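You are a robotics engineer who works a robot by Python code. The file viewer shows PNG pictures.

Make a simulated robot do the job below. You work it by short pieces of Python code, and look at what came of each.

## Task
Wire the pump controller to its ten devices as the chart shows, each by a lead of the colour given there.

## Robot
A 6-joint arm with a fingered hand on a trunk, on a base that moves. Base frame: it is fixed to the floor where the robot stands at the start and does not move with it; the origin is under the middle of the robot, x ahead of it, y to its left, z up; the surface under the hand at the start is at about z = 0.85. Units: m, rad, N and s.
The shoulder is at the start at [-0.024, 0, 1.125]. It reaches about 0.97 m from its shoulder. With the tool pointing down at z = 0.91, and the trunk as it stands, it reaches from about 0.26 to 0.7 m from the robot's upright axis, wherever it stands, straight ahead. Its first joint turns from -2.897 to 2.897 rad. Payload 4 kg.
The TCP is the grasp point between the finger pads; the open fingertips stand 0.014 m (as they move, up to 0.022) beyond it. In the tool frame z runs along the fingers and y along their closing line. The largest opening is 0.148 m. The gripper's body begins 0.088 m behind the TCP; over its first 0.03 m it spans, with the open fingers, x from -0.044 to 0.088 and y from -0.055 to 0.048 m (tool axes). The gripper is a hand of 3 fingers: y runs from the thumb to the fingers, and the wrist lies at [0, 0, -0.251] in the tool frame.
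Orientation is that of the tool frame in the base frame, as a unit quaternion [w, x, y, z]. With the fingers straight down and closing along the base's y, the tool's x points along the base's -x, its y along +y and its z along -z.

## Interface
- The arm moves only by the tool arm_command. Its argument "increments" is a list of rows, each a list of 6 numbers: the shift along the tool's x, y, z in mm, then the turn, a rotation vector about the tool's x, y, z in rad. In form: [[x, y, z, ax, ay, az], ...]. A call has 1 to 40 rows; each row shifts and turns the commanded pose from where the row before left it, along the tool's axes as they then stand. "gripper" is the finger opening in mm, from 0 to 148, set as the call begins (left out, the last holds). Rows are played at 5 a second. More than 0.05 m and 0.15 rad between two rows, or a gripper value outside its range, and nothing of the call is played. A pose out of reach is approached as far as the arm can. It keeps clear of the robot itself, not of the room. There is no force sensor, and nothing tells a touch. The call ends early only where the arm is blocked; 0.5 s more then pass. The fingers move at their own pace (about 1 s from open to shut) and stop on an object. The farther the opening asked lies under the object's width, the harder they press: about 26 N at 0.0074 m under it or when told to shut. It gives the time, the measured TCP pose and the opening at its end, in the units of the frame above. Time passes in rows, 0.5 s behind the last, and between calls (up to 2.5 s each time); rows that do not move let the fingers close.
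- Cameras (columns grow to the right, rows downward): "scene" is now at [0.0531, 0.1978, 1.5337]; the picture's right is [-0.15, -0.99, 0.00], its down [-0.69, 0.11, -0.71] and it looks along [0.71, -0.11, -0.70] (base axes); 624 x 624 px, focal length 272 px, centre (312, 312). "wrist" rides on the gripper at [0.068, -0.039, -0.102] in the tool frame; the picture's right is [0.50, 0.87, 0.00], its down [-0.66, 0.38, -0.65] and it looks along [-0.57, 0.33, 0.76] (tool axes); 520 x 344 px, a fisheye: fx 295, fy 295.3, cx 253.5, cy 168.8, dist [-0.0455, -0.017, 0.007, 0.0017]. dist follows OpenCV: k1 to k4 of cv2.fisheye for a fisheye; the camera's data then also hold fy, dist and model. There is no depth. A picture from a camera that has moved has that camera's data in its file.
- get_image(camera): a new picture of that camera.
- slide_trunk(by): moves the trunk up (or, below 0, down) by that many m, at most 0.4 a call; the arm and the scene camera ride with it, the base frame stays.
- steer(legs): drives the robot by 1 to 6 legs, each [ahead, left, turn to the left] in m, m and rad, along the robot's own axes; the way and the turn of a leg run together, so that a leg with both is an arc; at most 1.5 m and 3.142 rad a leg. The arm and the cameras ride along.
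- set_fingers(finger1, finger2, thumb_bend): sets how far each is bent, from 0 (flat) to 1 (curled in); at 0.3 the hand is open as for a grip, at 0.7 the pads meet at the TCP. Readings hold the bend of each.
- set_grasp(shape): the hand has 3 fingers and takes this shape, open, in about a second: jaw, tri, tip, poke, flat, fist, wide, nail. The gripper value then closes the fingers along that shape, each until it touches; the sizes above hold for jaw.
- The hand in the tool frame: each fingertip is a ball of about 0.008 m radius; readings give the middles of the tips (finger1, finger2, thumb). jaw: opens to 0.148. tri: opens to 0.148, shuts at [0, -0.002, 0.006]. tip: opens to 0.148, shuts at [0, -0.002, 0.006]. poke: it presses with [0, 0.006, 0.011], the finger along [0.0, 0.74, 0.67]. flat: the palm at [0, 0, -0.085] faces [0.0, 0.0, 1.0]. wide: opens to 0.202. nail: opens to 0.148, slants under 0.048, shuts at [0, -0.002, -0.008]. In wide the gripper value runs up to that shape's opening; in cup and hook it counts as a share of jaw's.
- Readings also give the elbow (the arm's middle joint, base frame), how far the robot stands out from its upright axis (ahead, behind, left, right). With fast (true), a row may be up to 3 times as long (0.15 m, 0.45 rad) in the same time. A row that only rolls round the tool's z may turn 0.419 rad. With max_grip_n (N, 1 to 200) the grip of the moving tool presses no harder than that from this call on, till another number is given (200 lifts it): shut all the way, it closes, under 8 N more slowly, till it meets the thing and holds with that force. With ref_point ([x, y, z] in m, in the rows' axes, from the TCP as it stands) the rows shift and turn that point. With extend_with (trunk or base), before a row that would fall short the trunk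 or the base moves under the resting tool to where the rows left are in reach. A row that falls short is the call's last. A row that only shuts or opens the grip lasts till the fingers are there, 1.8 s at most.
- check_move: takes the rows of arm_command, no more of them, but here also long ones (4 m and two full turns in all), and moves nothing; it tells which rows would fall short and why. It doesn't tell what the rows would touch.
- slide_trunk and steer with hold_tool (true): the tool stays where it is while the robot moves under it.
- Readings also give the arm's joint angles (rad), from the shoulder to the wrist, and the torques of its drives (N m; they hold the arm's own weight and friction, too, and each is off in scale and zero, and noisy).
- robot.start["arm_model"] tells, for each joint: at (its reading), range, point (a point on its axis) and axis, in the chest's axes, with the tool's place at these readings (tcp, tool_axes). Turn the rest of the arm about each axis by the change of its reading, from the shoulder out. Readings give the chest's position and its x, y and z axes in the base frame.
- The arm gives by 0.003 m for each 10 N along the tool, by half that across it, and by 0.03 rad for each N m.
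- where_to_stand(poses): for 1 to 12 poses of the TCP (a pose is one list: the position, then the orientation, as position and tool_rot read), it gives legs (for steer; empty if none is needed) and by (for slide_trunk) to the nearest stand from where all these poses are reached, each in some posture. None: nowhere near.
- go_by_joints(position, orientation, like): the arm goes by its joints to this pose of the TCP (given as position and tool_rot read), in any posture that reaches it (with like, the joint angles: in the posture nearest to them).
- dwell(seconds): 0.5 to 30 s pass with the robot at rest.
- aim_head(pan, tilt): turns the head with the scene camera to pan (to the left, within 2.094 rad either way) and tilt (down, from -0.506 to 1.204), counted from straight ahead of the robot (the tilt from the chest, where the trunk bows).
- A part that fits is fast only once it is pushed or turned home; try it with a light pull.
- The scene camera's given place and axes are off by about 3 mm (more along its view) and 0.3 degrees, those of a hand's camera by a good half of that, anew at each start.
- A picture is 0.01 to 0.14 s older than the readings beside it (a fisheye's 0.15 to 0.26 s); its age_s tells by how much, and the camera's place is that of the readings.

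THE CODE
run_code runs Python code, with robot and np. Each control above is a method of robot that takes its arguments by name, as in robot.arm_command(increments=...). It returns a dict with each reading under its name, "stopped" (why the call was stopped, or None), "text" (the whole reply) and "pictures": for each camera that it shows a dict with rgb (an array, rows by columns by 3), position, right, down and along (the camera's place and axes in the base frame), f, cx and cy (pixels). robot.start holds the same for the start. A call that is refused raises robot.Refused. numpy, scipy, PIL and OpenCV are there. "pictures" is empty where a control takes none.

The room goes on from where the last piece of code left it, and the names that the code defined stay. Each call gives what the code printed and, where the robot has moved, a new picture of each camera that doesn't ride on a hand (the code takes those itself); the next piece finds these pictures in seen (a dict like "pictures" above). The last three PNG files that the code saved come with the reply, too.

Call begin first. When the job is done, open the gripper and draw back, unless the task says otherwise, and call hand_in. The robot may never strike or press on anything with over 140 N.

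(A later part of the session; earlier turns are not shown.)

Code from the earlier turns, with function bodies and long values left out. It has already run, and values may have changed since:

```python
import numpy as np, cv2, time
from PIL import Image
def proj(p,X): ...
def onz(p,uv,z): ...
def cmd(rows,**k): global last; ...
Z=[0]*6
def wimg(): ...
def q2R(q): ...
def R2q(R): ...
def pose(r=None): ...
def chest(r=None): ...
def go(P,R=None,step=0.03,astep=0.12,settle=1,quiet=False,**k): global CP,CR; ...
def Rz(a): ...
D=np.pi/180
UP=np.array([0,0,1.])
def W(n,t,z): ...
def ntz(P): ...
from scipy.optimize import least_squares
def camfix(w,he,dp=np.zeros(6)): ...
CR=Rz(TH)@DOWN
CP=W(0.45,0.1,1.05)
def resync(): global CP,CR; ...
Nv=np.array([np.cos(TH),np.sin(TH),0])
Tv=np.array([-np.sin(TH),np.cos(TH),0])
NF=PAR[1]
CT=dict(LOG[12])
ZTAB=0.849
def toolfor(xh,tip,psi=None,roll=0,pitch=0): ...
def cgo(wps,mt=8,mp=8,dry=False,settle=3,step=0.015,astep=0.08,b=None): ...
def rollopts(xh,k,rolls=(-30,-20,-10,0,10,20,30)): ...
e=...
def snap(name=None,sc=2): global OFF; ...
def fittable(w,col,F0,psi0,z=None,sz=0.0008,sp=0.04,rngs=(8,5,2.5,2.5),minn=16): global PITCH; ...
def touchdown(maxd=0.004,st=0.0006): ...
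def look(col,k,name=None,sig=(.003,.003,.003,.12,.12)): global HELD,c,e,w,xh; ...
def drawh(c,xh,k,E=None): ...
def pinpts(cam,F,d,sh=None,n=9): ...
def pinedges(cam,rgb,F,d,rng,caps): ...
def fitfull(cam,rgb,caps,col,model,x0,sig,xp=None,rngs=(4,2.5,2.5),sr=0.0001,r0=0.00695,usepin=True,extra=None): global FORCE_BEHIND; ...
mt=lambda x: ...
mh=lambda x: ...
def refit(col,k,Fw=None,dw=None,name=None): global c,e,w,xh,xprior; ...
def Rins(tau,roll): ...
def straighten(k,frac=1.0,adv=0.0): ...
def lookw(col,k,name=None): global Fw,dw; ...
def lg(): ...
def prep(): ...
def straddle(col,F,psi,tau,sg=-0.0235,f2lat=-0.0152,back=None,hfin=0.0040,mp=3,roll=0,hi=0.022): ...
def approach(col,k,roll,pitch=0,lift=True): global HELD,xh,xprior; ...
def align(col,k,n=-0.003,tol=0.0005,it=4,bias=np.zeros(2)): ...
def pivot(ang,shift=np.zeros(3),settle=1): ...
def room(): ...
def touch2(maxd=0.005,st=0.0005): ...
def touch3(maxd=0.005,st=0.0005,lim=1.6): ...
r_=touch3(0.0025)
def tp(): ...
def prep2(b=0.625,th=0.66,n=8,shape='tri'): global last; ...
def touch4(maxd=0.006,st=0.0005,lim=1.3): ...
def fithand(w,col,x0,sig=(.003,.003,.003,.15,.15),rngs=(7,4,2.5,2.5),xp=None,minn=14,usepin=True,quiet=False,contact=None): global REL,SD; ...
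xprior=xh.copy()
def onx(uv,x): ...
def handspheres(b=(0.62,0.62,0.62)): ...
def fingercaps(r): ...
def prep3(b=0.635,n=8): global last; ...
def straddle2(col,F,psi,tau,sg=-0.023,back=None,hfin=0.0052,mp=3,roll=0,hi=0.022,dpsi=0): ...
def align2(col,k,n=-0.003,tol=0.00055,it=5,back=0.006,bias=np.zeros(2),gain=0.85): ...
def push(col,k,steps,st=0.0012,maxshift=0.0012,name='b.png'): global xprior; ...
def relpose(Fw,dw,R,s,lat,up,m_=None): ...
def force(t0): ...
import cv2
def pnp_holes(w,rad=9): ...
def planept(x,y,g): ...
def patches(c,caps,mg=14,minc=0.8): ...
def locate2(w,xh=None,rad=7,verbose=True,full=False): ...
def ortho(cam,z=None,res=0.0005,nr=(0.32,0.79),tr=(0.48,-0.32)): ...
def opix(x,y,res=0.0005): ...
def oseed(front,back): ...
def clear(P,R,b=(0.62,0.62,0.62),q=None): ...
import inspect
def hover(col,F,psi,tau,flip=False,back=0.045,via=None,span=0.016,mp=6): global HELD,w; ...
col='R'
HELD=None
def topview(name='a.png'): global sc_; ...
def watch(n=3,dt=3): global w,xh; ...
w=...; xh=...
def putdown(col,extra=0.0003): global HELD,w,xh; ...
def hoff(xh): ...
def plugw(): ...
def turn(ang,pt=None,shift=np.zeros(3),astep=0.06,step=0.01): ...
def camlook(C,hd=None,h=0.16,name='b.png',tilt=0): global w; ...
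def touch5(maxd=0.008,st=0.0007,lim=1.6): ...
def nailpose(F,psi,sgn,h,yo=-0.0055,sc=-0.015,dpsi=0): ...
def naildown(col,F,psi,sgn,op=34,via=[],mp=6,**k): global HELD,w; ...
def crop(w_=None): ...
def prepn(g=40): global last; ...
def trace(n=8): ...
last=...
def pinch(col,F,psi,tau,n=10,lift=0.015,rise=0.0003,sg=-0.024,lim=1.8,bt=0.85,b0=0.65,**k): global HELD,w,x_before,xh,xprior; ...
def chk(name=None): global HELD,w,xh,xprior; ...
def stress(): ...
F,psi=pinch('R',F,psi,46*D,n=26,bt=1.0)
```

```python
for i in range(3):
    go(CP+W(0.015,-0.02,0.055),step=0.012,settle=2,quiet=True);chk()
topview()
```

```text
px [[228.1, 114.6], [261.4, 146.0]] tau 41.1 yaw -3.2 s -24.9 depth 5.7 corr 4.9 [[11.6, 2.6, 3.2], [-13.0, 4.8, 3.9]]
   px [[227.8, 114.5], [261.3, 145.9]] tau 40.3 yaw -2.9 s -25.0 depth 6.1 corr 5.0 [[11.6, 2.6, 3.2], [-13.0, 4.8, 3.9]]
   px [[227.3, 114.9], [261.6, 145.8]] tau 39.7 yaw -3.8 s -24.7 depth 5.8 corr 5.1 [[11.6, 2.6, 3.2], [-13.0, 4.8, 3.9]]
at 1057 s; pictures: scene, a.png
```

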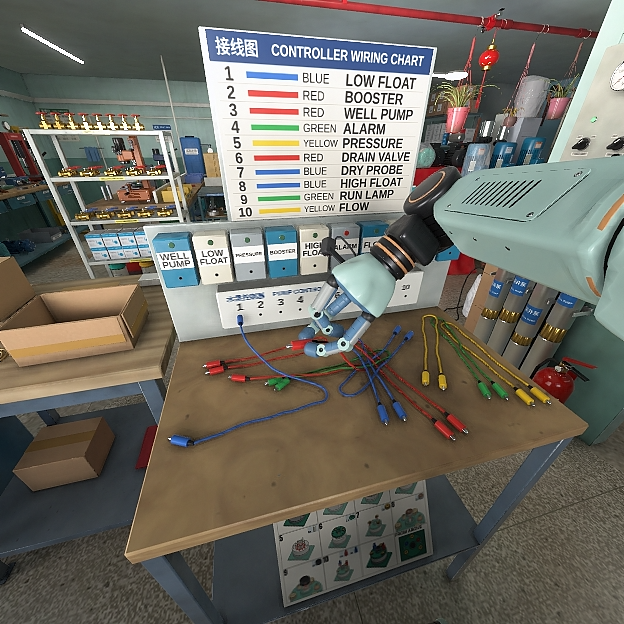

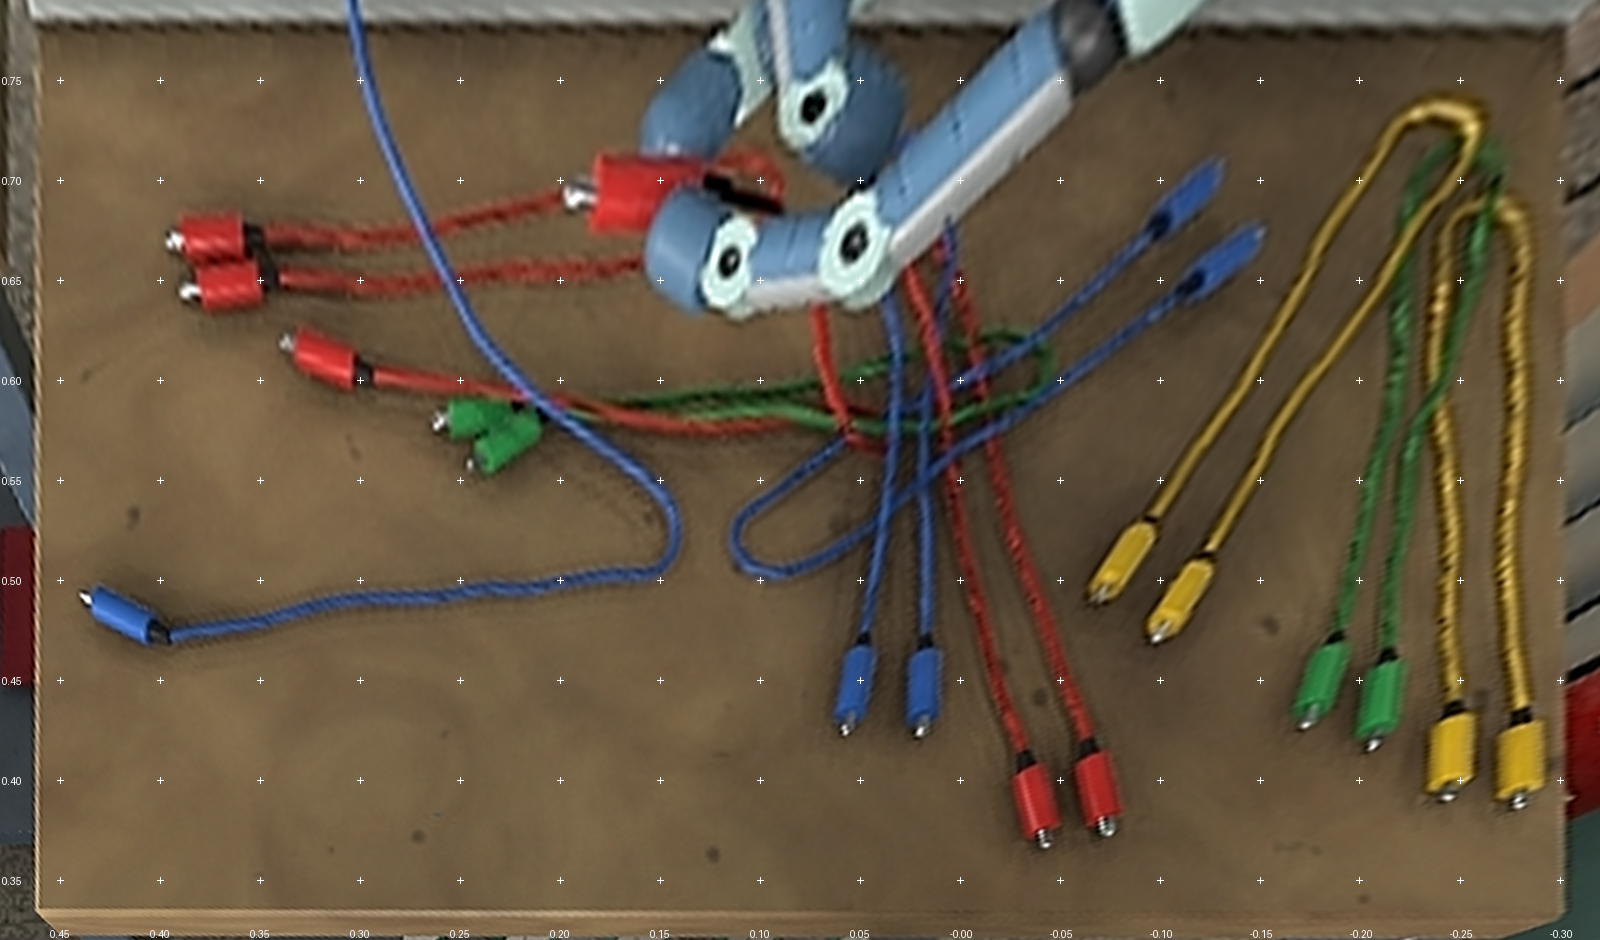

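```python
r_=robot.aim_head(pan=1.0,tilt=1.1);Image.fromarray(r_['pictures']['scene']['rgb']).resize((1000,1000),Image.LANCZOS).save('a.png');left_cam=r_['pictures']['scene']
r_=robot.aim_head(pan=0.0,tilt=1.2);Image.fromarray(r_['pictures']['scene']['rgb']).resize((1000,1000),Image.LANCZOS).save('b.png');down_cam=r_['pictures']['scene']
last=robot.aim_head(pan=-0.248,tilt=0.55)
print(type(robot),[a for a in dir(robot) if not a.startswith('__')])
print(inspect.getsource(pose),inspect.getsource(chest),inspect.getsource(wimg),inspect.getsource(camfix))
print({k_:type(v) for k_,v in last.items()})
```

```text
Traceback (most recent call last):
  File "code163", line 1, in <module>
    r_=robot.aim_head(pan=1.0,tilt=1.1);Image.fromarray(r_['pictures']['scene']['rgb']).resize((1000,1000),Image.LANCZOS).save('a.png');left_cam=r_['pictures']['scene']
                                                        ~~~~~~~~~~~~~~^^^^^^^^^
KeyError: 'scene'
at 1058 s; pictures: scene
```

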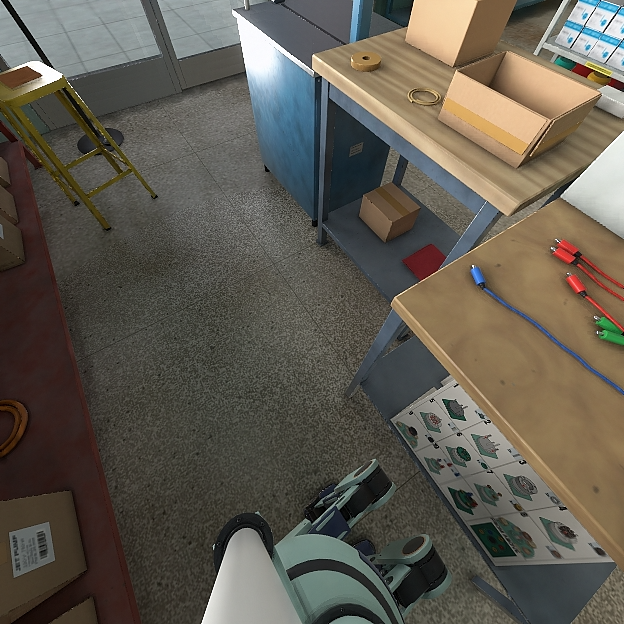

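```python
cl=seen['scene'];print(ntz(cl['position']))
for nm,uv,zs in(('lfinger',(378,462),(0.7,0.6,0.5,0.4,0.3)),('rfinger',(440,560),(0.7,0.6,0.5,0.4,0.3)),('legfoot',(347,397),(0,)),('legtop',(395,310),(0.82,)),('cart',(100,480),(0,0.15,0.3)),('cart2',(60,300),(0,0.15,0.3)),('cart3',(135,615),(0,0.15,0.3)),('table2leg',(322,243),(0,))):
    print(nm,[np.round(ntz(onz(cl,np.array(uv,float),z)),2).tolist() for z in zs])
last=robot.aim_head(pan=-0.248,tilt=0.55)
print(type(robot),[a for a in dir(robot) if not a.startswith('__')])
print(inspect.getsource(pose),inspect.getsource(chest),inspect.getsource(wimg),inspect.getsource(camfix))
print({k_:type(v).__name__ for k_,v in last.items()})
```

```text
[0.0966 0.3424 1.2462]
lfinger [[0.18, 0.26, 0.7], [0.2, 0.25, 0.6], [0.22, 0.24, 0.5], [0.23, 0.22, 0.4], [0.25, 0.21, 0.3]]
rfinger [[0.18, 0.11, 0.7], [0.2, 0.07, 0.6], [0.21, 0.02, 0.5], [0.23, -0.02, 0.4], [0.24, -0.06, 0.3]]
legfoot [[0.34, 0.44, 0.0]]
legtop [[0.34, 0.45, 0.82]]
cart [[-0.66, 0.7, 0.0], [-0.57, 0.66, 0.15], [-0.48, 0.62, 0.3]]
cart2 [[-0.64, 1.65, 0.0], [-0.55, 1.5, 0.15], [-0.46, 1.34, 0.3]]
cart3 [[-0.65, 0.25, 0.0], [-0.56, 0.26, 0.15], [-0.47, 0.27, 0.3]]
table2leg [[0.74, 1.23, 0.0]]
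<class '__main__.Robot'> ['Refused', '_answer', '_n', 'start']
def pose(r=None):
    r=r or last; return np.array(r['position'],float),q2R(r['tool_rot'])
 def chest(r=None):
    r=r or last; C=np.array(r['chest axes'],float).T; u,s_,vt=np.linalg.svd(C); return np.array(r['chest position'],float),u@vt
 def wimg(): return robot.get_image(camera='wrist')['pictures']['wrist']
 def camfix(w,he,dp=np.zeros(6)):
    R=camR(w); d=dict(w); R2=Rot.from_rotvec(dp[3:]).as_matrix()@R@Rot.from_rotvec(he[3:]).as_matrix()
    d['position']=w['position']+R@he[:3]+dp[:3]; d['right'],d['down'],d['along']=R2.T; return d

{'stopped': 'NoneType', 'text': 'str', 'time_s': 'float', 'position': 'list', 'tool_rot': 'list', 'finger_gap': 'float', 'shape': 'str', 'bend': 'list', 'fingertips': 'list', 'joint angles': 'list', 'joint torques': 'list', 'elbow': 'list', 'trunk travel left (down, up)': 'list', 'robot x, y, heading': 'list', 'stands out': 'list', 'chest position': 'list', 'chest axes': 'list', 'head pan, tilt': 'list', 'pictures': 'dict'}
at 1060 s; pictures: scene
```

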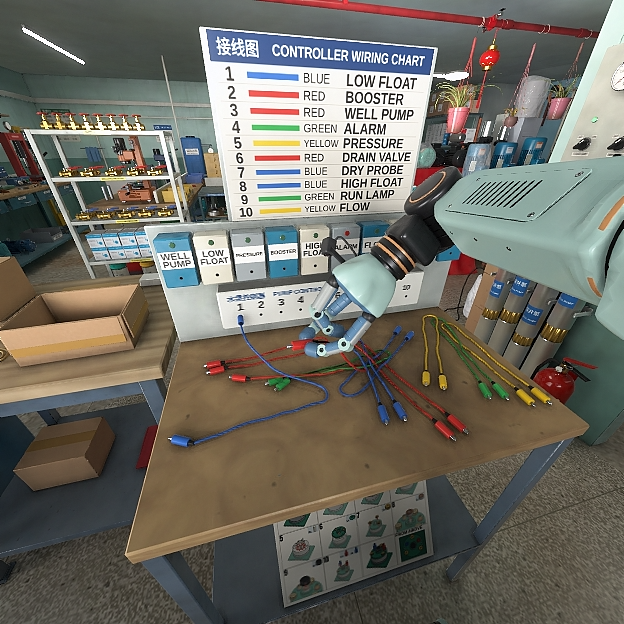

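```python
FIXA=0.0;FIXB=np.zeros(3)
def fixr(r):
    Q=Rz(FIXA);r=dict(r)
    for k_ in('position','elbow','chest position'):
        if k_ in r: r[k_]=(Q@np.array(r[k_])+FIXB).tolist()
    if 'tool_rot' in r: r['tool_rot']=list(R2q(Q@q2R(r['tool_rot'])))
    if 'chest axes' in r: r['chest axes']=(np.array(r['chest axes'])@Q.T).tolist()
    ps={}
    for nm,p in (r.get('pictures') or {}).items():
        p=dict(p);p['position']=Q@np.array(p['position'])+FIXB
        for k_ in('right','down','along'): p[k_]=Q@np.array(p[k_])
        ps[nm]=p
    r['pictures']=ps;return r
class RB:
    "my own wrapper: calls the robot and expresses its readings in my work frame (odometry drift taken out)"
    def __getattr__(s,n): return lambda **k: fixr(getattr(robot,n)(**k))
rb=RB()
def cmd(rows,**k):
    global last
    last=rb.arm_command(increments=[[float(x) for x in r] for r in rows],**k)
    if last['stopped']: print('STOPPED:',last['stopped'])
    return last
def fing(f1=None,f2=None,th=None,quiet=False):
    global last
    k={a:float(b) for a,b in(('finger1',f1),('finger2',f2),('thumb_bend',th)) if b is not None}
    last=rb.set_fingers(**k)
    if not quiet: print('bend',last['bend'],tp(),last['stopped'] or '')
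def wimg(): return rb.get_image(camera='wrist')['pictures']['wrist']
def simg(): return rb.get_image(camera='scene')['pictures']['scene']
def prep3(b=0.635,n=8):
    global last
    last=rb.set_grasp(shape='tri');cmd([Z,Z],gripper=62,max_grip_n=20)
    last=rb.set_fingers(thumb_bend=1.0)
    for i in range(12):
        cmd([Z]*3)
        if last['bend'][2]>0.975: break
    cmd([Z],max_grip_n=n);last=rb.set_fingers(finger1=b,finger2=b);cmd([Z]*6);lg()
def screg(ref,cur,mg=24):
    "planar correction (dx,dy,dyaw) of the current scene picture against a reference one"
    res=0.001;h=16;obs=[];g0,g1=[c_['rgb'].astype(np.float32) for c_ in(ref,cur)]
    cs=[(W(NF,t,z),-Tv,-UP) for t in np.arange(-0.28,0.44,0.025) for z in(0.945,0.97,1.06,1.085,1.11)]+[(W(n,t,ZTAB+0.003),-Tv,-Nv) for t in np.arange(-0.28,0.44,0.03) for n in np.arange(0.37,0.74,0.03)]
    for C,a,b in cs:
        def pat(cam,g,m):
            xx,yy=np.meshgrid(np.arange(-m,m+1),np.arange(-m,m+1));uv=proj(cam,C+res*(xx[...,None]*a+yy[...,None]*b)).astype(np.float32)
            return cv2.remap(g,uv[...,0],uv[...,1],cv2.INTER_CUBIC)
        t_=pat(ref,g0,h);gx,gy=np.gradient(t_.mean(2));ev=np.linalg.eigvalsh([[np.mean(gx*gx),np.mean(gx*gy)],[np.mean(gx*gy),np.mean(gy*gy)]])
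        if ev[0]<4 or ev[0]<0.15*ev[1]: continue
        r_=cv2.matchTemplate(pat(cur,g1,h+mg),t_,cv2.TM_CCOEFF_NORMED);j,k=np.unravel_index(r_.argmax(),r_.shape)
        if r_[j,k]<0.8 or j in(0,2*mg) or k in(0,2*mg): continue
        dx=0.5*(r_[j,k-1]-r_[j,k+1])/(r_[j,k-1]-2*r_[j,k]+r_[j,k+1]);dy=0.5*(r_[j-1,k]-r_[j+1,k])/(r_[j-1,k]-2*r_[j,k]+r_[j+1,k])
        obs.append((C,proj(cur,C+res*((k-mg+dx)*a+(j-mg+dy)*b)),b is not None and abs(b[2])>0.5))
    X=np.array([o[0] for o in obs]);uv=np.array([o[1] for o in obs])
    f=lambda x:(proj(camfix(cur,np.zeros(6),np.array([x[0],x[1],x[3],x[4],x[5],x[2]])),X)-uv)
    so=least_squares(lambda x:np.r_[f(x).ravel(),x[3]/0.004,x[4:]/0.006],np.zeros(6),loss='cauchy',f_scale=0.4,x_scale=0.001);x=so.x
    print('screg',len(obs),'panel',sum(o[2] for o in obs),'x',np.round(x*1000,1),'res med %.2f'%np.median(np.linalg.norm(f(x),axis=1)))
    return x
def applyfix(da,piv,dp):
    "turn the readings by da about piv and shift them by dp"
    global FIXA,FIXB,CP,CR
    Q=Rz(da);dp=np.array([dp[0],dp[1],0]);FIXA+=da;FIXB=Q@(FIXB-piv)+piv+dp;CP=Q@(CP-piv)+piv+dp;CR=Q@CR;cmd([Z])
SREF=simg()
last=rb.steer(legs=[[0,0.28,0]],hold_tool=True);print(last['text'])
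cur=simg();x=screg(SREF,cur);ortho(cur).save('a.png')
```

```text
time_s: 1064.7
position: [0.419, 0.2814, 1.0472]
tool_rot: [-0.386, 0.918, 0.089, -0.036]
finger_gap: 0.0375
shape: fingers
bend: [0.69, 0.68, 1.0]
fingertips: [[0.0116, 0.0026, 0.0032], [-0.013, 0.0048, 0.0039], [0.0, 0.0282, -0.0405]]
joint angles: [0.639, 0.129, 0.0, 1.292, 0.824, 1.967, 1.065]
joint torques: [0.84, -15.62, 0.22, -6.81, 0.78, 0.4, 0.06]
elbow: [0.1371, 0.2491, 1.2014]
trunk travel left (down, up): [-0.018, 0.299]
robot x, y, heading: [-0.0127, 0.2685, 0.195]
stands out: [0.52, 0.31, 0.354, 0.317]
chest position: [-0.0556, 0.2636, 0.8708]
chest axes: [[0.952, 0.186, -0.2431], [-0.1917, 0.9815, 0.0001], [0.2386, 0.0465, 0.97]]
head pan, tilt: [-0.246, 0.55]
cut short: leg 1
screg 118 panel 50 x [-0.3  0.8  0.9 -0.5  0.2 -1.2] res med 0.26
at 1065 s; pictures: scene, a.png
```

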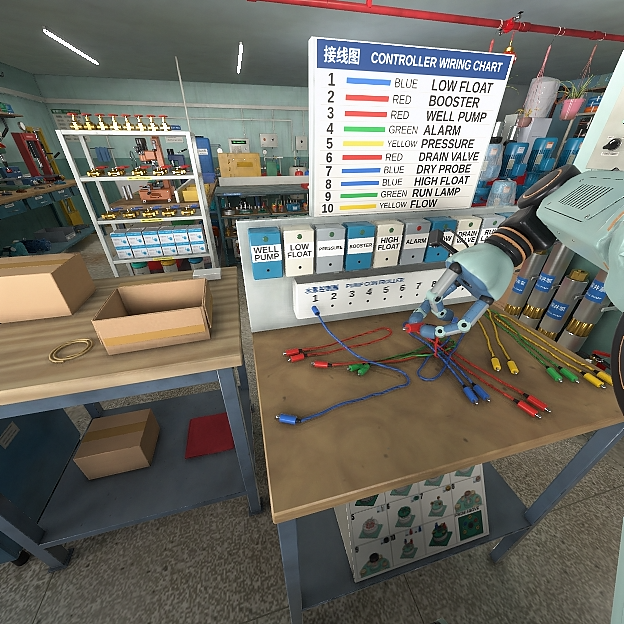

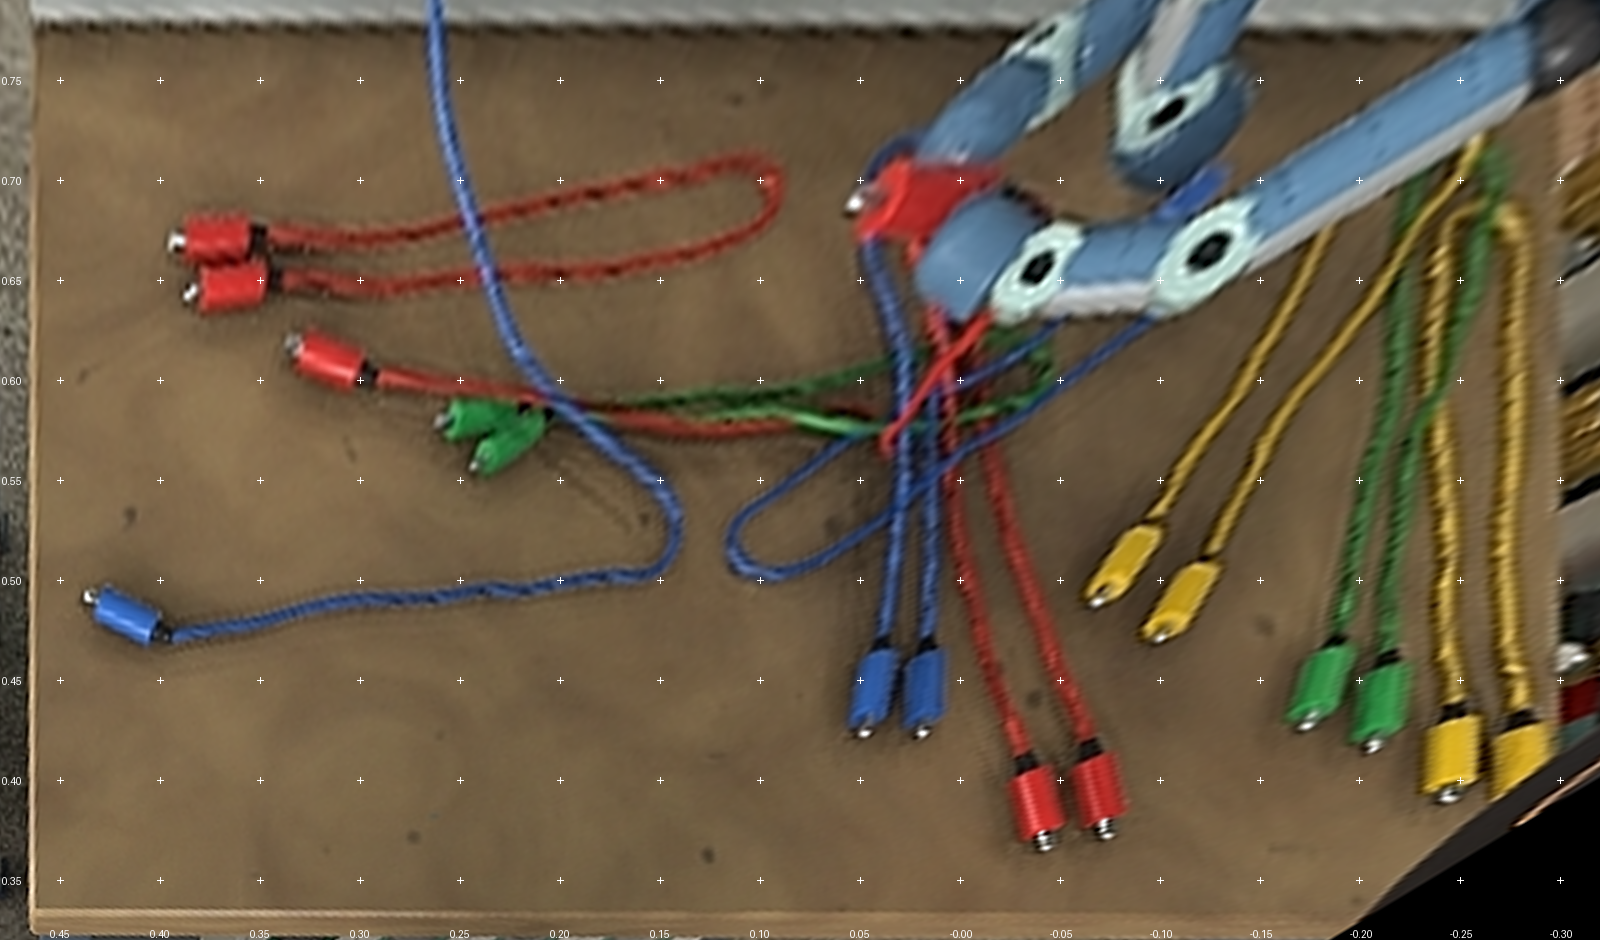

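```python
print(np.round((pose()[0]-CP)*1000,1));resync();chk()
P,R=toolfor(xh,W(0.58,0.19,1.0),psi=60*D);cgo([(P,R)],mt=3,settle=2,step=0.012,astep=0.06);chk()
last=rb.steer(legs=[[0.001,0.10,0]],hold_tool=True);print(last['robot x, y, heading'],last['text'][-60:]);print(np.round((pose()[0]-CP)*1000,1));resync()
cur=simg();x=screg(SREF,cur);ortho(cur).save('a.png');chk('b.png')
for k_ in(1,2): rollopts(xh,k_,(0,10))
```

```text
[-0.4 -1.8  2. ]
resync [0.4187 0.2821 1.0477] [-0.5  1.1  0.8]
   px [[227.4, 114.9], [261.9, 145.6]] tau 39.2 yaw -3.7 s -24.8 depth 6.2 corr 5.5 [[11.6, 2.6, 3.2], [-13.0, 4.8, 3.9]]
cgo True 14 rows dip 0 err 0.0000 jump 0.05 table 144.0 plug panel 128.9 cam j6 1.34..1.93 qend [0.58 0.02 0.   1.48 0.83 1.34 1.63]
at ntz [0.5578 0.1633 1.0106] err [-0.8 -1.  -0.7] [ 3.7 -3.2 -4.4] j [0.581, 0.019, 0.0, 1.491, 0.831, 1.335, 1.63]
   px [[228.4, 114.6], [262.6, 145.4]] tau 39.3 yaw -3.6 s -24.8 depth 6.6 corr 5.2 [[11.6, 2.6, 3.2], [-12.2, 5.2, 4.4]]
[-0.0292, 0.3664, 0.191] 006], [0.2385, 0.0471, 0.97]]
head pan, tilt: [-0.246, 0.55]
[-0.7  0.2 -0.3]
resync [0.5145 0.2723 1.0108] [ 0.4  0.  -0.2]
screg 95 panel 50 x [-1.6 -0.6  3.3  0.2  1.1 -0.7] res med 0.22
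   px [[228.7, 114.7], [262.8, 145.5]] tau 39.9 yaw -3.7 s -24.6 depth 6.2 corr 5.2 [[11.6, 2.6, 3.2], [-12.2, 5.2, 4.4]]
1 0: j5 0.25 j6 0.64/0.59 j7 2.84 e0.000
   10: j5 0.53 j6 0.73/0.70 j7 2.70 e0.000
2 0: j5 0.37 j6 0.69/0.64 j7 2.69 e0.000
   10: j5 0.60 j6 0.80/0.77 j7 2.60 e0.000
at 1071 s; pictures: scene, a.png, b.png
```

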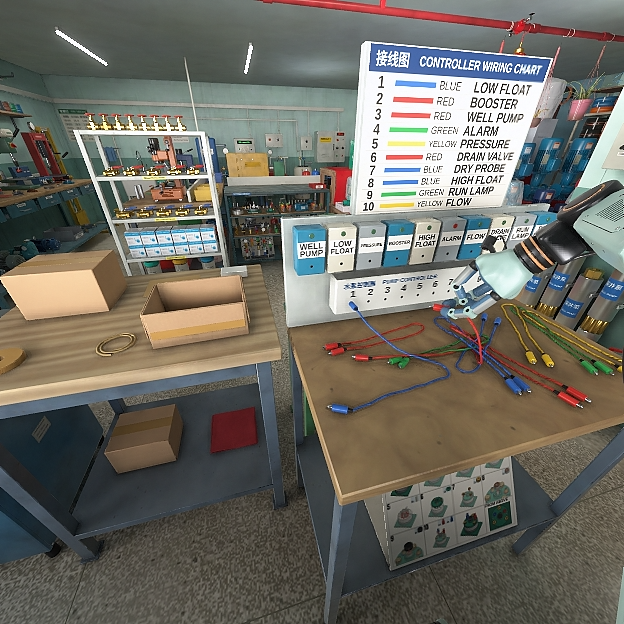

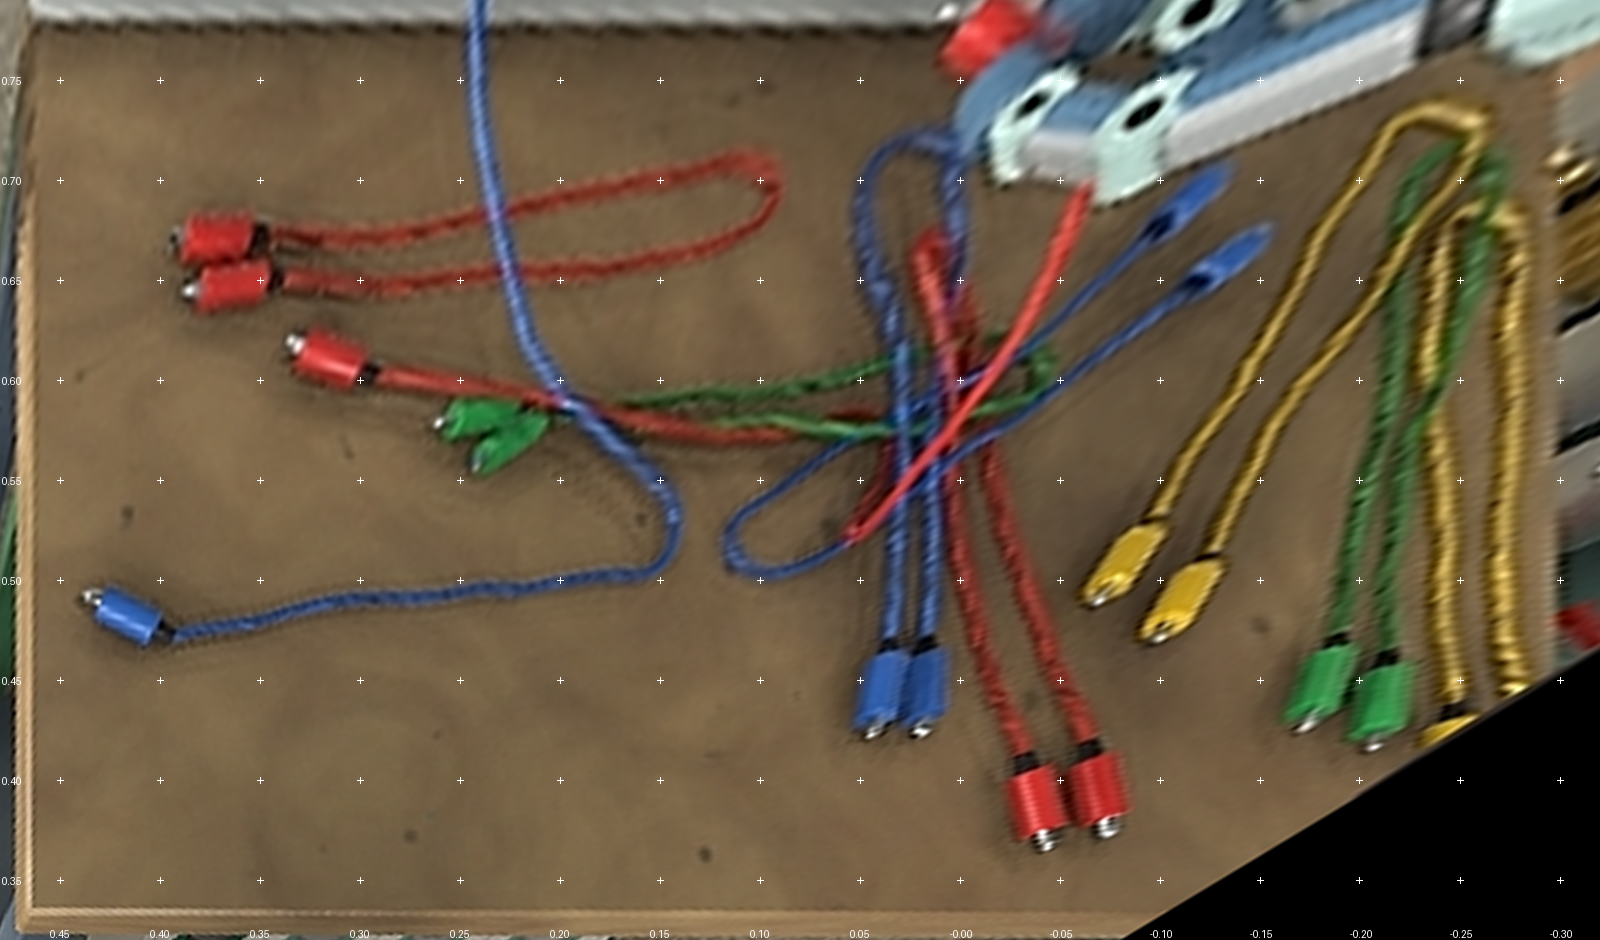

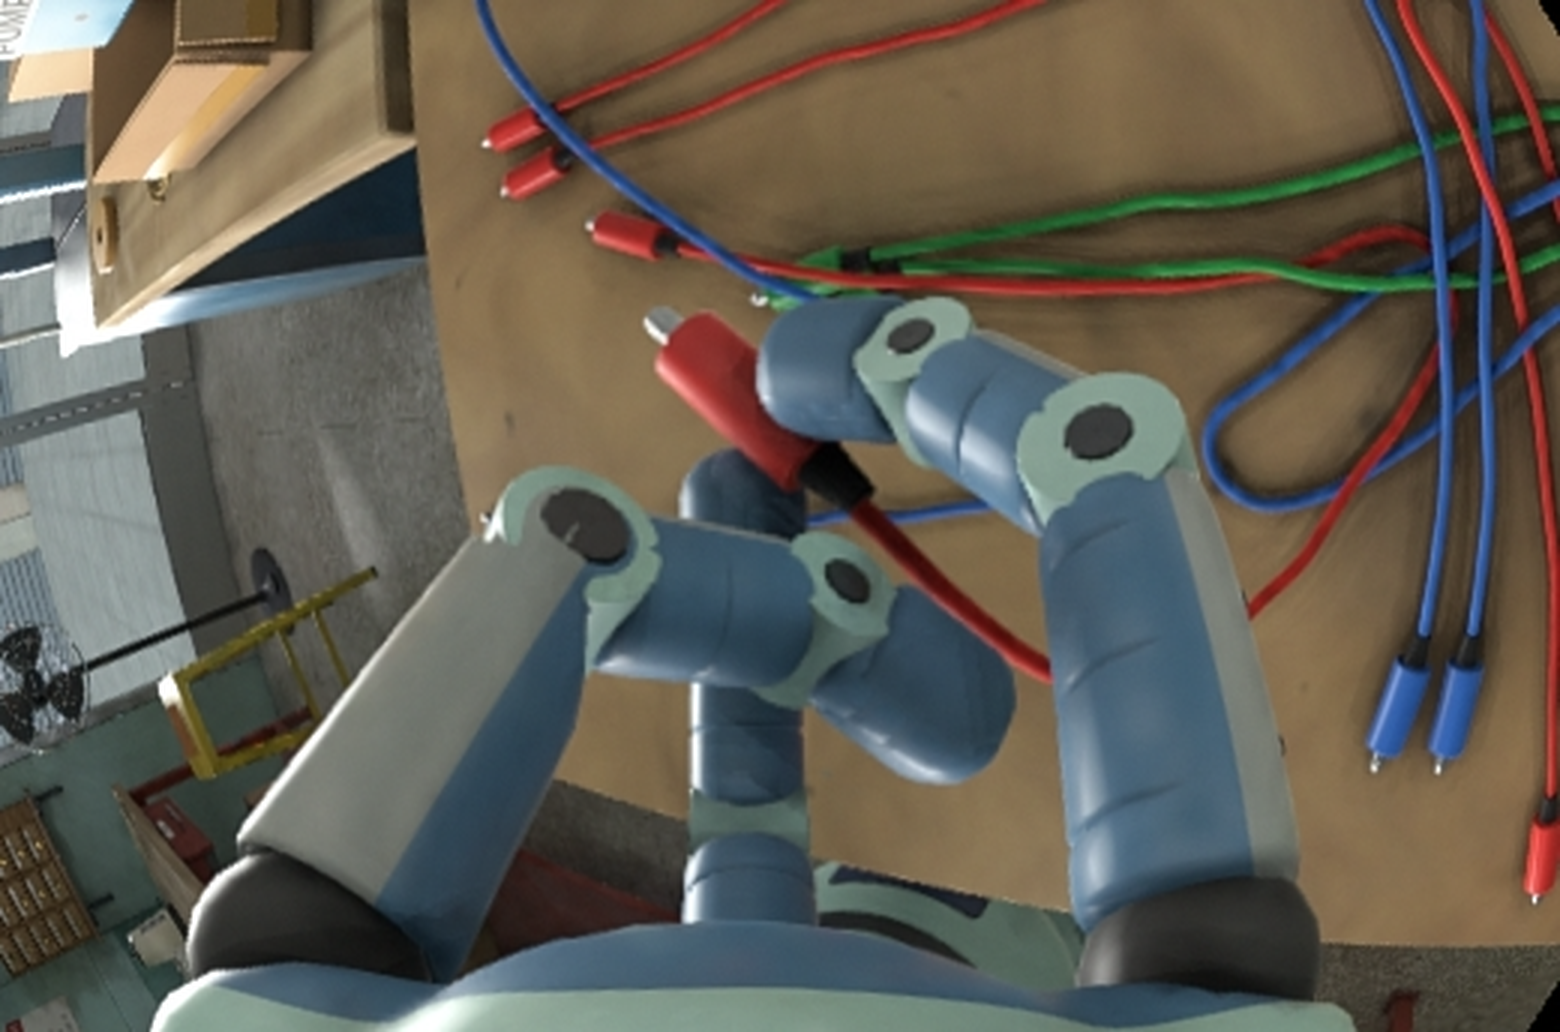

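```python
applyfix(x[2],cur['position'],x[:2]);last=rb.aim_head(pan=-0.62,tilt=0.55)
k=1;ROLL=8*D;col='R'
ims=approach(col,k,ROLL,lift=False);ims+=align2(col,k)
Image.fromarray(np.hstack(ims[-3:])).save('a.png');Image.fromarray(w['rgb']).resize((1560,1032),Image.LANCZOS).save('b.png')
```

```text
cgo True 15 rows dip 0 err 0.0000 jump 0.10 table 77.9 plug panel 28.0 plug j6 0.67..1.45 qend [0.32 0.12 0.   1.52 0.53 0.67 2.65]
at ntz [0.6759 0.2499 0.9449] err [ 0.   1.  -0.3] [-2.3  1.  -1. ] j [0.316, 0.115, 0.0, 1.518, 0.527, 0.675, 2.656]
   1075.9 [0.69, 0.68, 1.0] [[11.6, 2.6, 3.2], [-12.2, 5.4, 3.3], [0.0, 28.2, -40.5]] [0.38, -16.99, 0.23, -7.62, 0.43, -0.6, 0.01]
hand tip [ -4.4 -17.6  31.1] tau 37.8 yaw -5.1 r 6.89 n [24, 13, 2, 6, 9] sd 0.5 maxres 0.11 rel [[-25.0, -13.0, 9.7], [-25.1, 10.9, 7.9], [-70.8, 2.7, 28.6]]
marks 8 holes [1, 11] shift [ 0.3 -1.2  1.3] res med 0.12 holes [0.16 0.1 ]
tip-socket (n,t,z) mm [-27.3  -0.2   0.1] axis yaw 1.0 pitch 2.2
   tq [0.38, -16.99, 0.23, -7.62, 0.43, -0.6, 0.01] tool-cmd [ 0.4 -1.5  1. ]
hand tip [ -4.8 -17.3  30.3] tau 39.2 yaw -7.7 r 6.87 n [22, 13, 1, 5] sd 1.1 maxres 0.11 rel [[-25.2, -11.9, 8.5], [-24.1, 12.0, 6.6], [-70.7, 6.0, 26.1]]
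marks 6 holes [1] shift [ 0.4 -1.7  1. ] res med 0.09 holes [0.09]
tip-socket (n,t,z) mm [-13.4   0.3  -0.4] axis yaw 2.6 pitch -1.0
   tq [0.27, -18.29, 0.36, -8.09, 0.47, -0.67, -0.05] tool-cmd [ 0.6 -1.4  0.1]
at ntz [0.7014 0.249  0.9458] err [ 0.6 -0.3 -1. ] [-4.2 -2.4 -1.1] j [0.288, 0.197, 0.0, 1.37, 0.417, 0.745, 2.796]
hand tip [ -5.2 -16.9  30.8] tau 38.8 yaw -7.9 r 6.82 n [22, 13, 1, 5] sd 1.2 maxres 0.37 rel [[-25.2, -12.2, 9.3], [-24.1, 11.7, 7.4], [-70.5, 5.8, 27.2]]
marks 5 holes [2] shift [ 0.7 -1.   1.3] res med 0.20 holes [0.19]
tip-socket (n,t,z) mm [-2.2  0.3  0.2] axis yaw 2.7 pitch -0.6
   tq [0.15, -19.16, 0.64, -8.2, 0.45, -0.69, -0.05] tool-cmd [ 1.5 -1.6  0.8]
at 1079 s; pictures: scene, a.png, b.png
```

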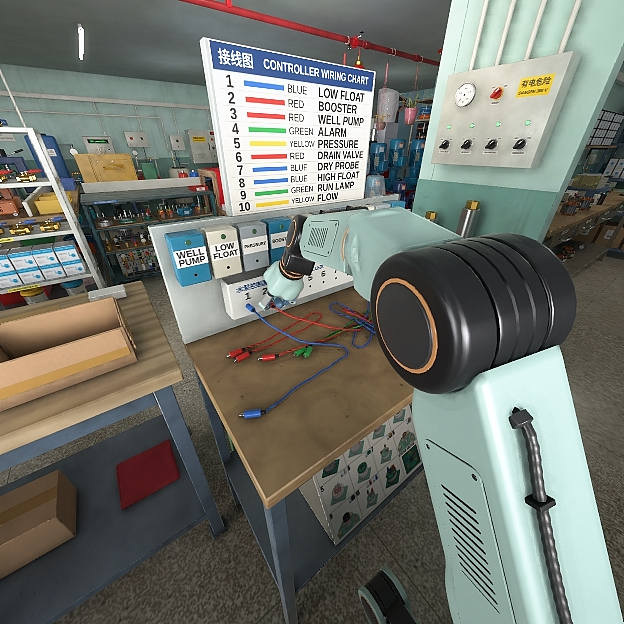

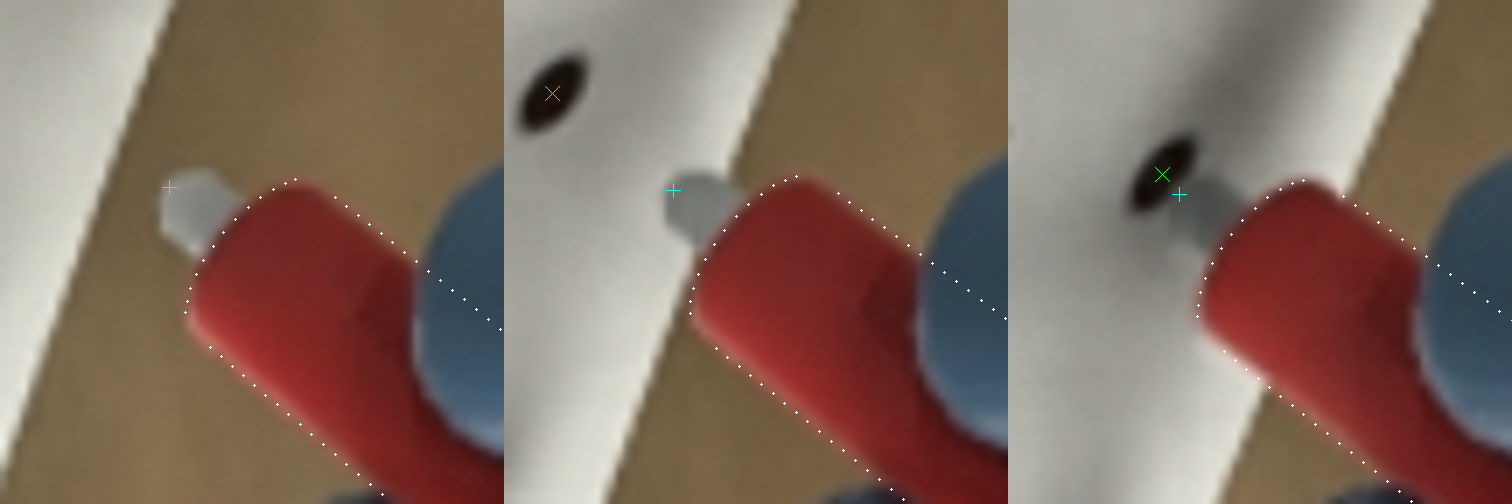

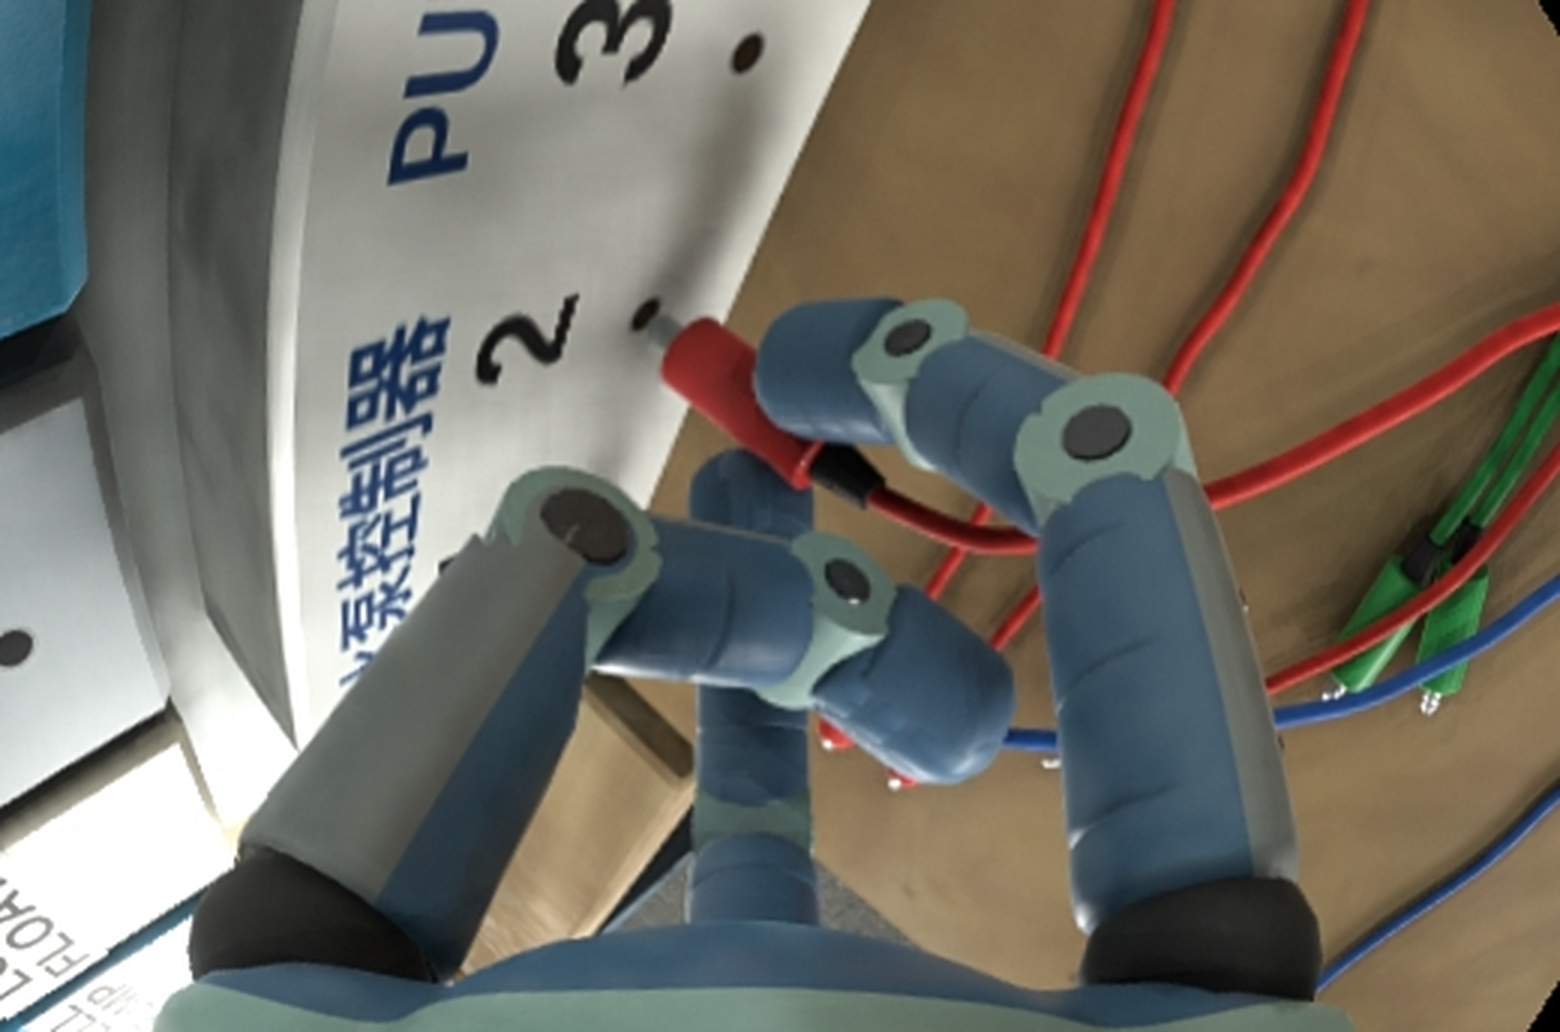

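```python
tq0=np.array(last['joint torques'])
def push2(col,k,steps,st=0.0015,maxshift=0.002,up=0.0,target=0.0088):
    global xprior
    ims=[];x0=xh.copy();xprior=xh.copy()
    for i in range(steps):
        go(CP+st*Nv+up*UP,step=0.0008,settle=1,quiet=True);ims.append(look(col,k));xprior=xh.copy()
        s_=REL[:2,0].mean();print('   F',force(tq0),'s %.1f'%(s_*1000),tp()[:2])
        if i==0: s0=s_
        if s_-s0>maxshift or abs(xh[3]-x0[3])>7*D or e[0]>target: break
    Image.fromarray(np.hstack(ims[-3:])).save('a.png');Image.fromarray(w['rgb']).resize((1560,1032),Image.LANCZOS).save('b.png')
push2(col,k,5)
```

```text
hand tip [ -7.1 -15.1  33.3] tau 40.5 yaw -11.3 r 6.86 n [19, 13] sd 2.0 maxres 0.04 rel [[-26.7, -10.7, 10.4], [-24.0, 10.3, 8.5], [-71.3, 8.9, 28.0]]
marks 4 holes [2] shift [ 0.5 -1.8  1.2] res med 0.14 holes [0.14]
tip-socket (n,t,z) mm [-0.1  2.4 -2.2] axis yaw 6.4 pitch -1.8
   tq [-0.23, -18.07, 0.1, -8.05, 0.43, -0.6, 0.06] tool-cmd [ 1.8 -1.7  1.2]
   F [ 0.6  0.2 -1.2] s -25.4 [[10.5, 3.5, 3.8], [-10.6, 5.8, 4.3]]
hand tip [ -7.1 -15.1  33.3] tau 40.5 yaw -11.3 r 6.92 n [] sd 5.2 maxres 0 rel [[-28.7, -5.0, 8.7], [-24.7, 4.7, 13.9], [-69.9, 8.4, 28.3]]
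Traceback (most recent call last):
  File "code168", line 11, in <module>
    push2(col,k,5)
    ~~~~~^^^^^^^^^
  File "code168", line 6, in push2
    go(CP+st*Nv+up*UP,step=0.0008,settle=1,quiet=True);ims.append(look(col,k));xprior=xh.copy()
                                                                  ~~~~^^^^^^^
  File "code62", line 5, in look
    w=snap(name,3);xh,im=fithand(w,col,xh,sig=sig,xp=xprior,rngs=(5,2.5,2.5));HELD=xh;c,ks=locate(w,xh);e=tiperr(c,xh,k);print('   tq',last['joint torques'],'tool-cmd',np.round(ntz(c['P']-CP)*1000,1));return drawh(c,xh,k)
                         ~~~~~~~^^^^^^^^^^^^^^^^^^^^^^^^^^^^^^^^^^^^^^^^^^^^^
  File "code106", line 13, in fithand
    Image.fromarray(im).save('a.png');Image.fromarray(w['rgb']).resize((1560,1032),Image.LANCZOS).save('b.png');raise RuntimeError('plug not seen in hand')
                                                                                                                ^^^^^^^^^^^^^^^^^^^^^^^^^^^^^^^^^^^^^^^^^^^
RuntimeError: plug not seen in hand
at 1081 s; pictures: scene, a.png, b.png
```

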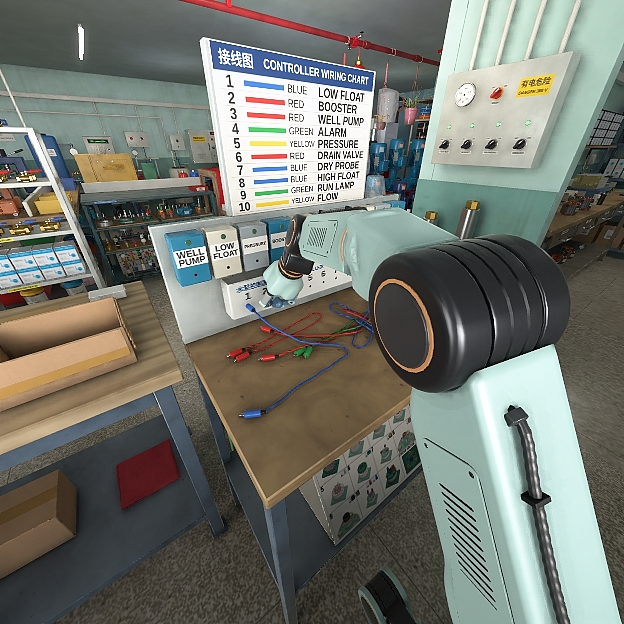

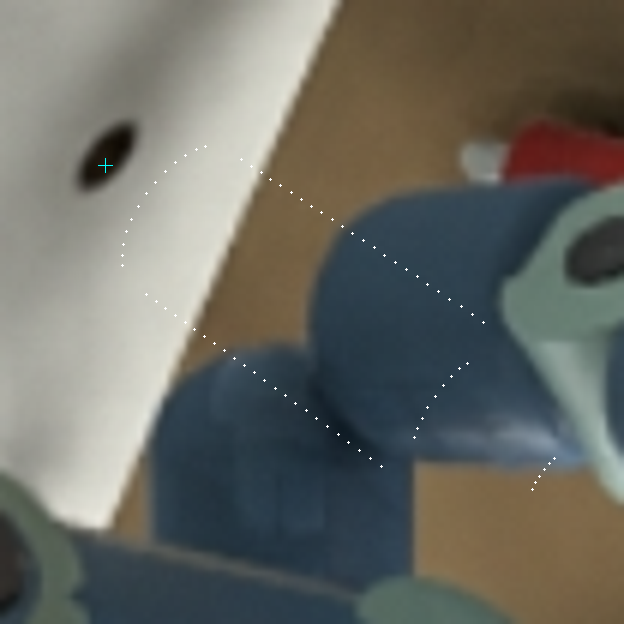

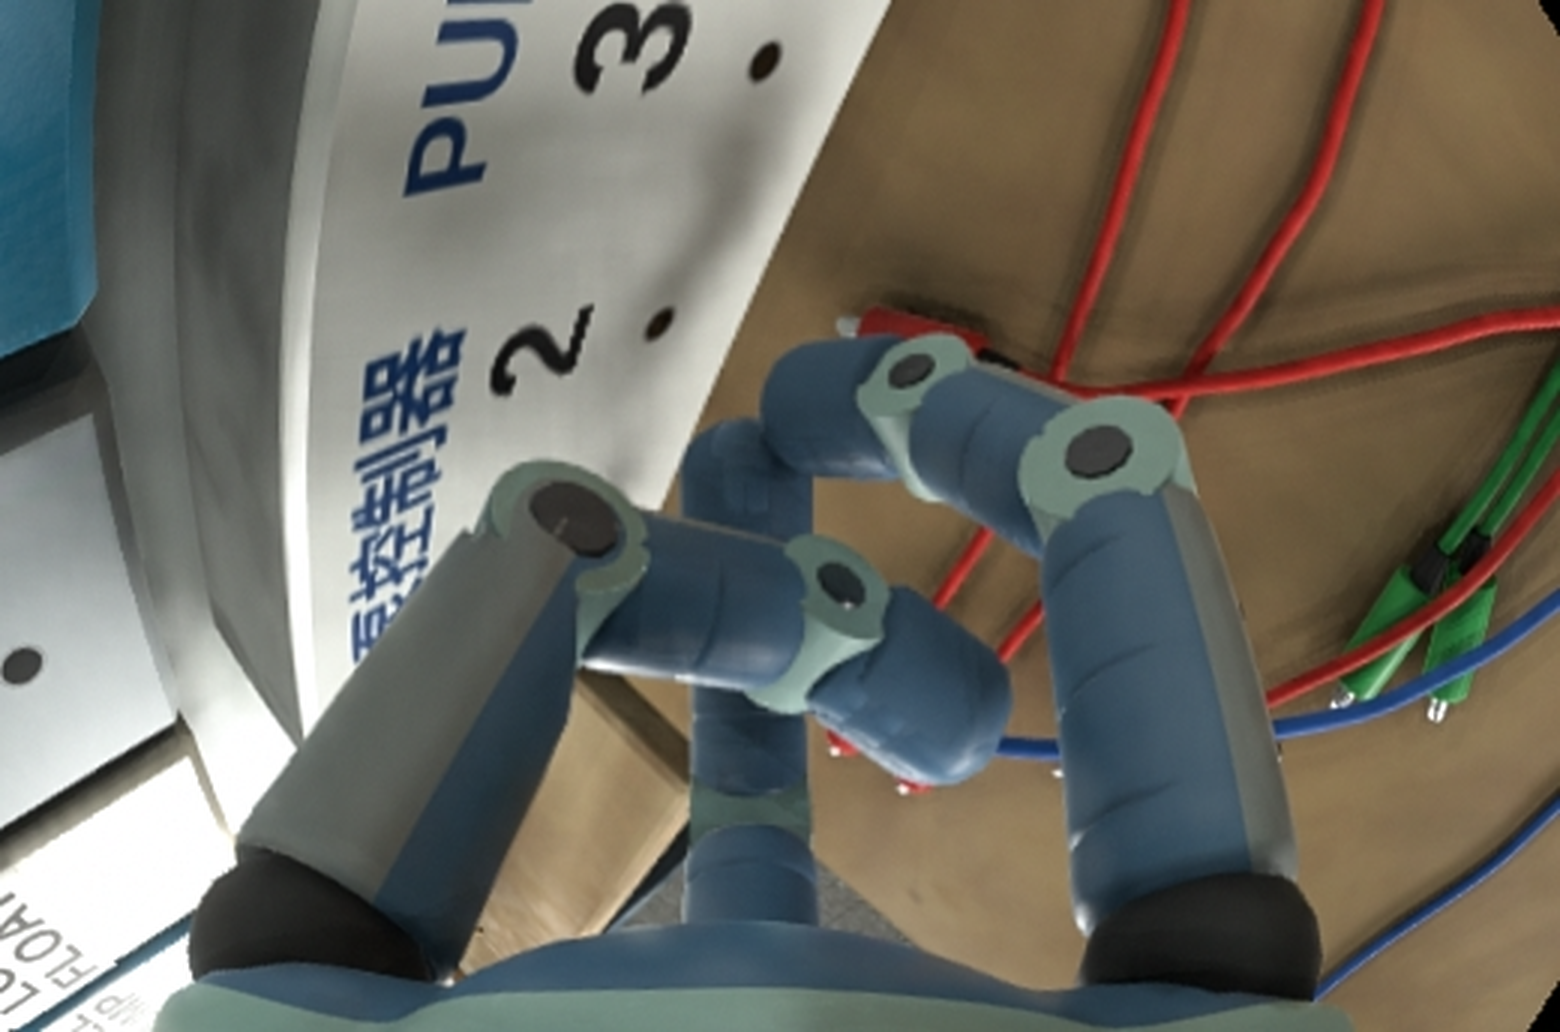

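```python
HELD=None
cmd([Z],max_grip_n=12);fing(0.635,0.635,None)
go(CP-0.03*Nv+0.0*UP,step=0.01,settle=2,quiet=True);lg()
w=snap('b.png',3);ortho(w,res=0.00025,nr=(0.55,0.79),tr=(0.42,0.05)).save('a.png')
```

```text
bend [0.63, 0.63, 1.0] [[18.4, 10.6, 5.1], [-17.6, 10.1, 6.6], [0.4, 27.0, -41.5]] 
   1084.6 [0.63, 0.63, 1.0] [[18.4, 10.6, 5.1], [-17.6, 10.1, 6.6], [0.7, 28.1, -37.9]] [-0.07, -16.69, 0.4, -8.43, 0.25, -0.44, 0.03]
at 1085 s; pictures: scene, b.png, a.png
```

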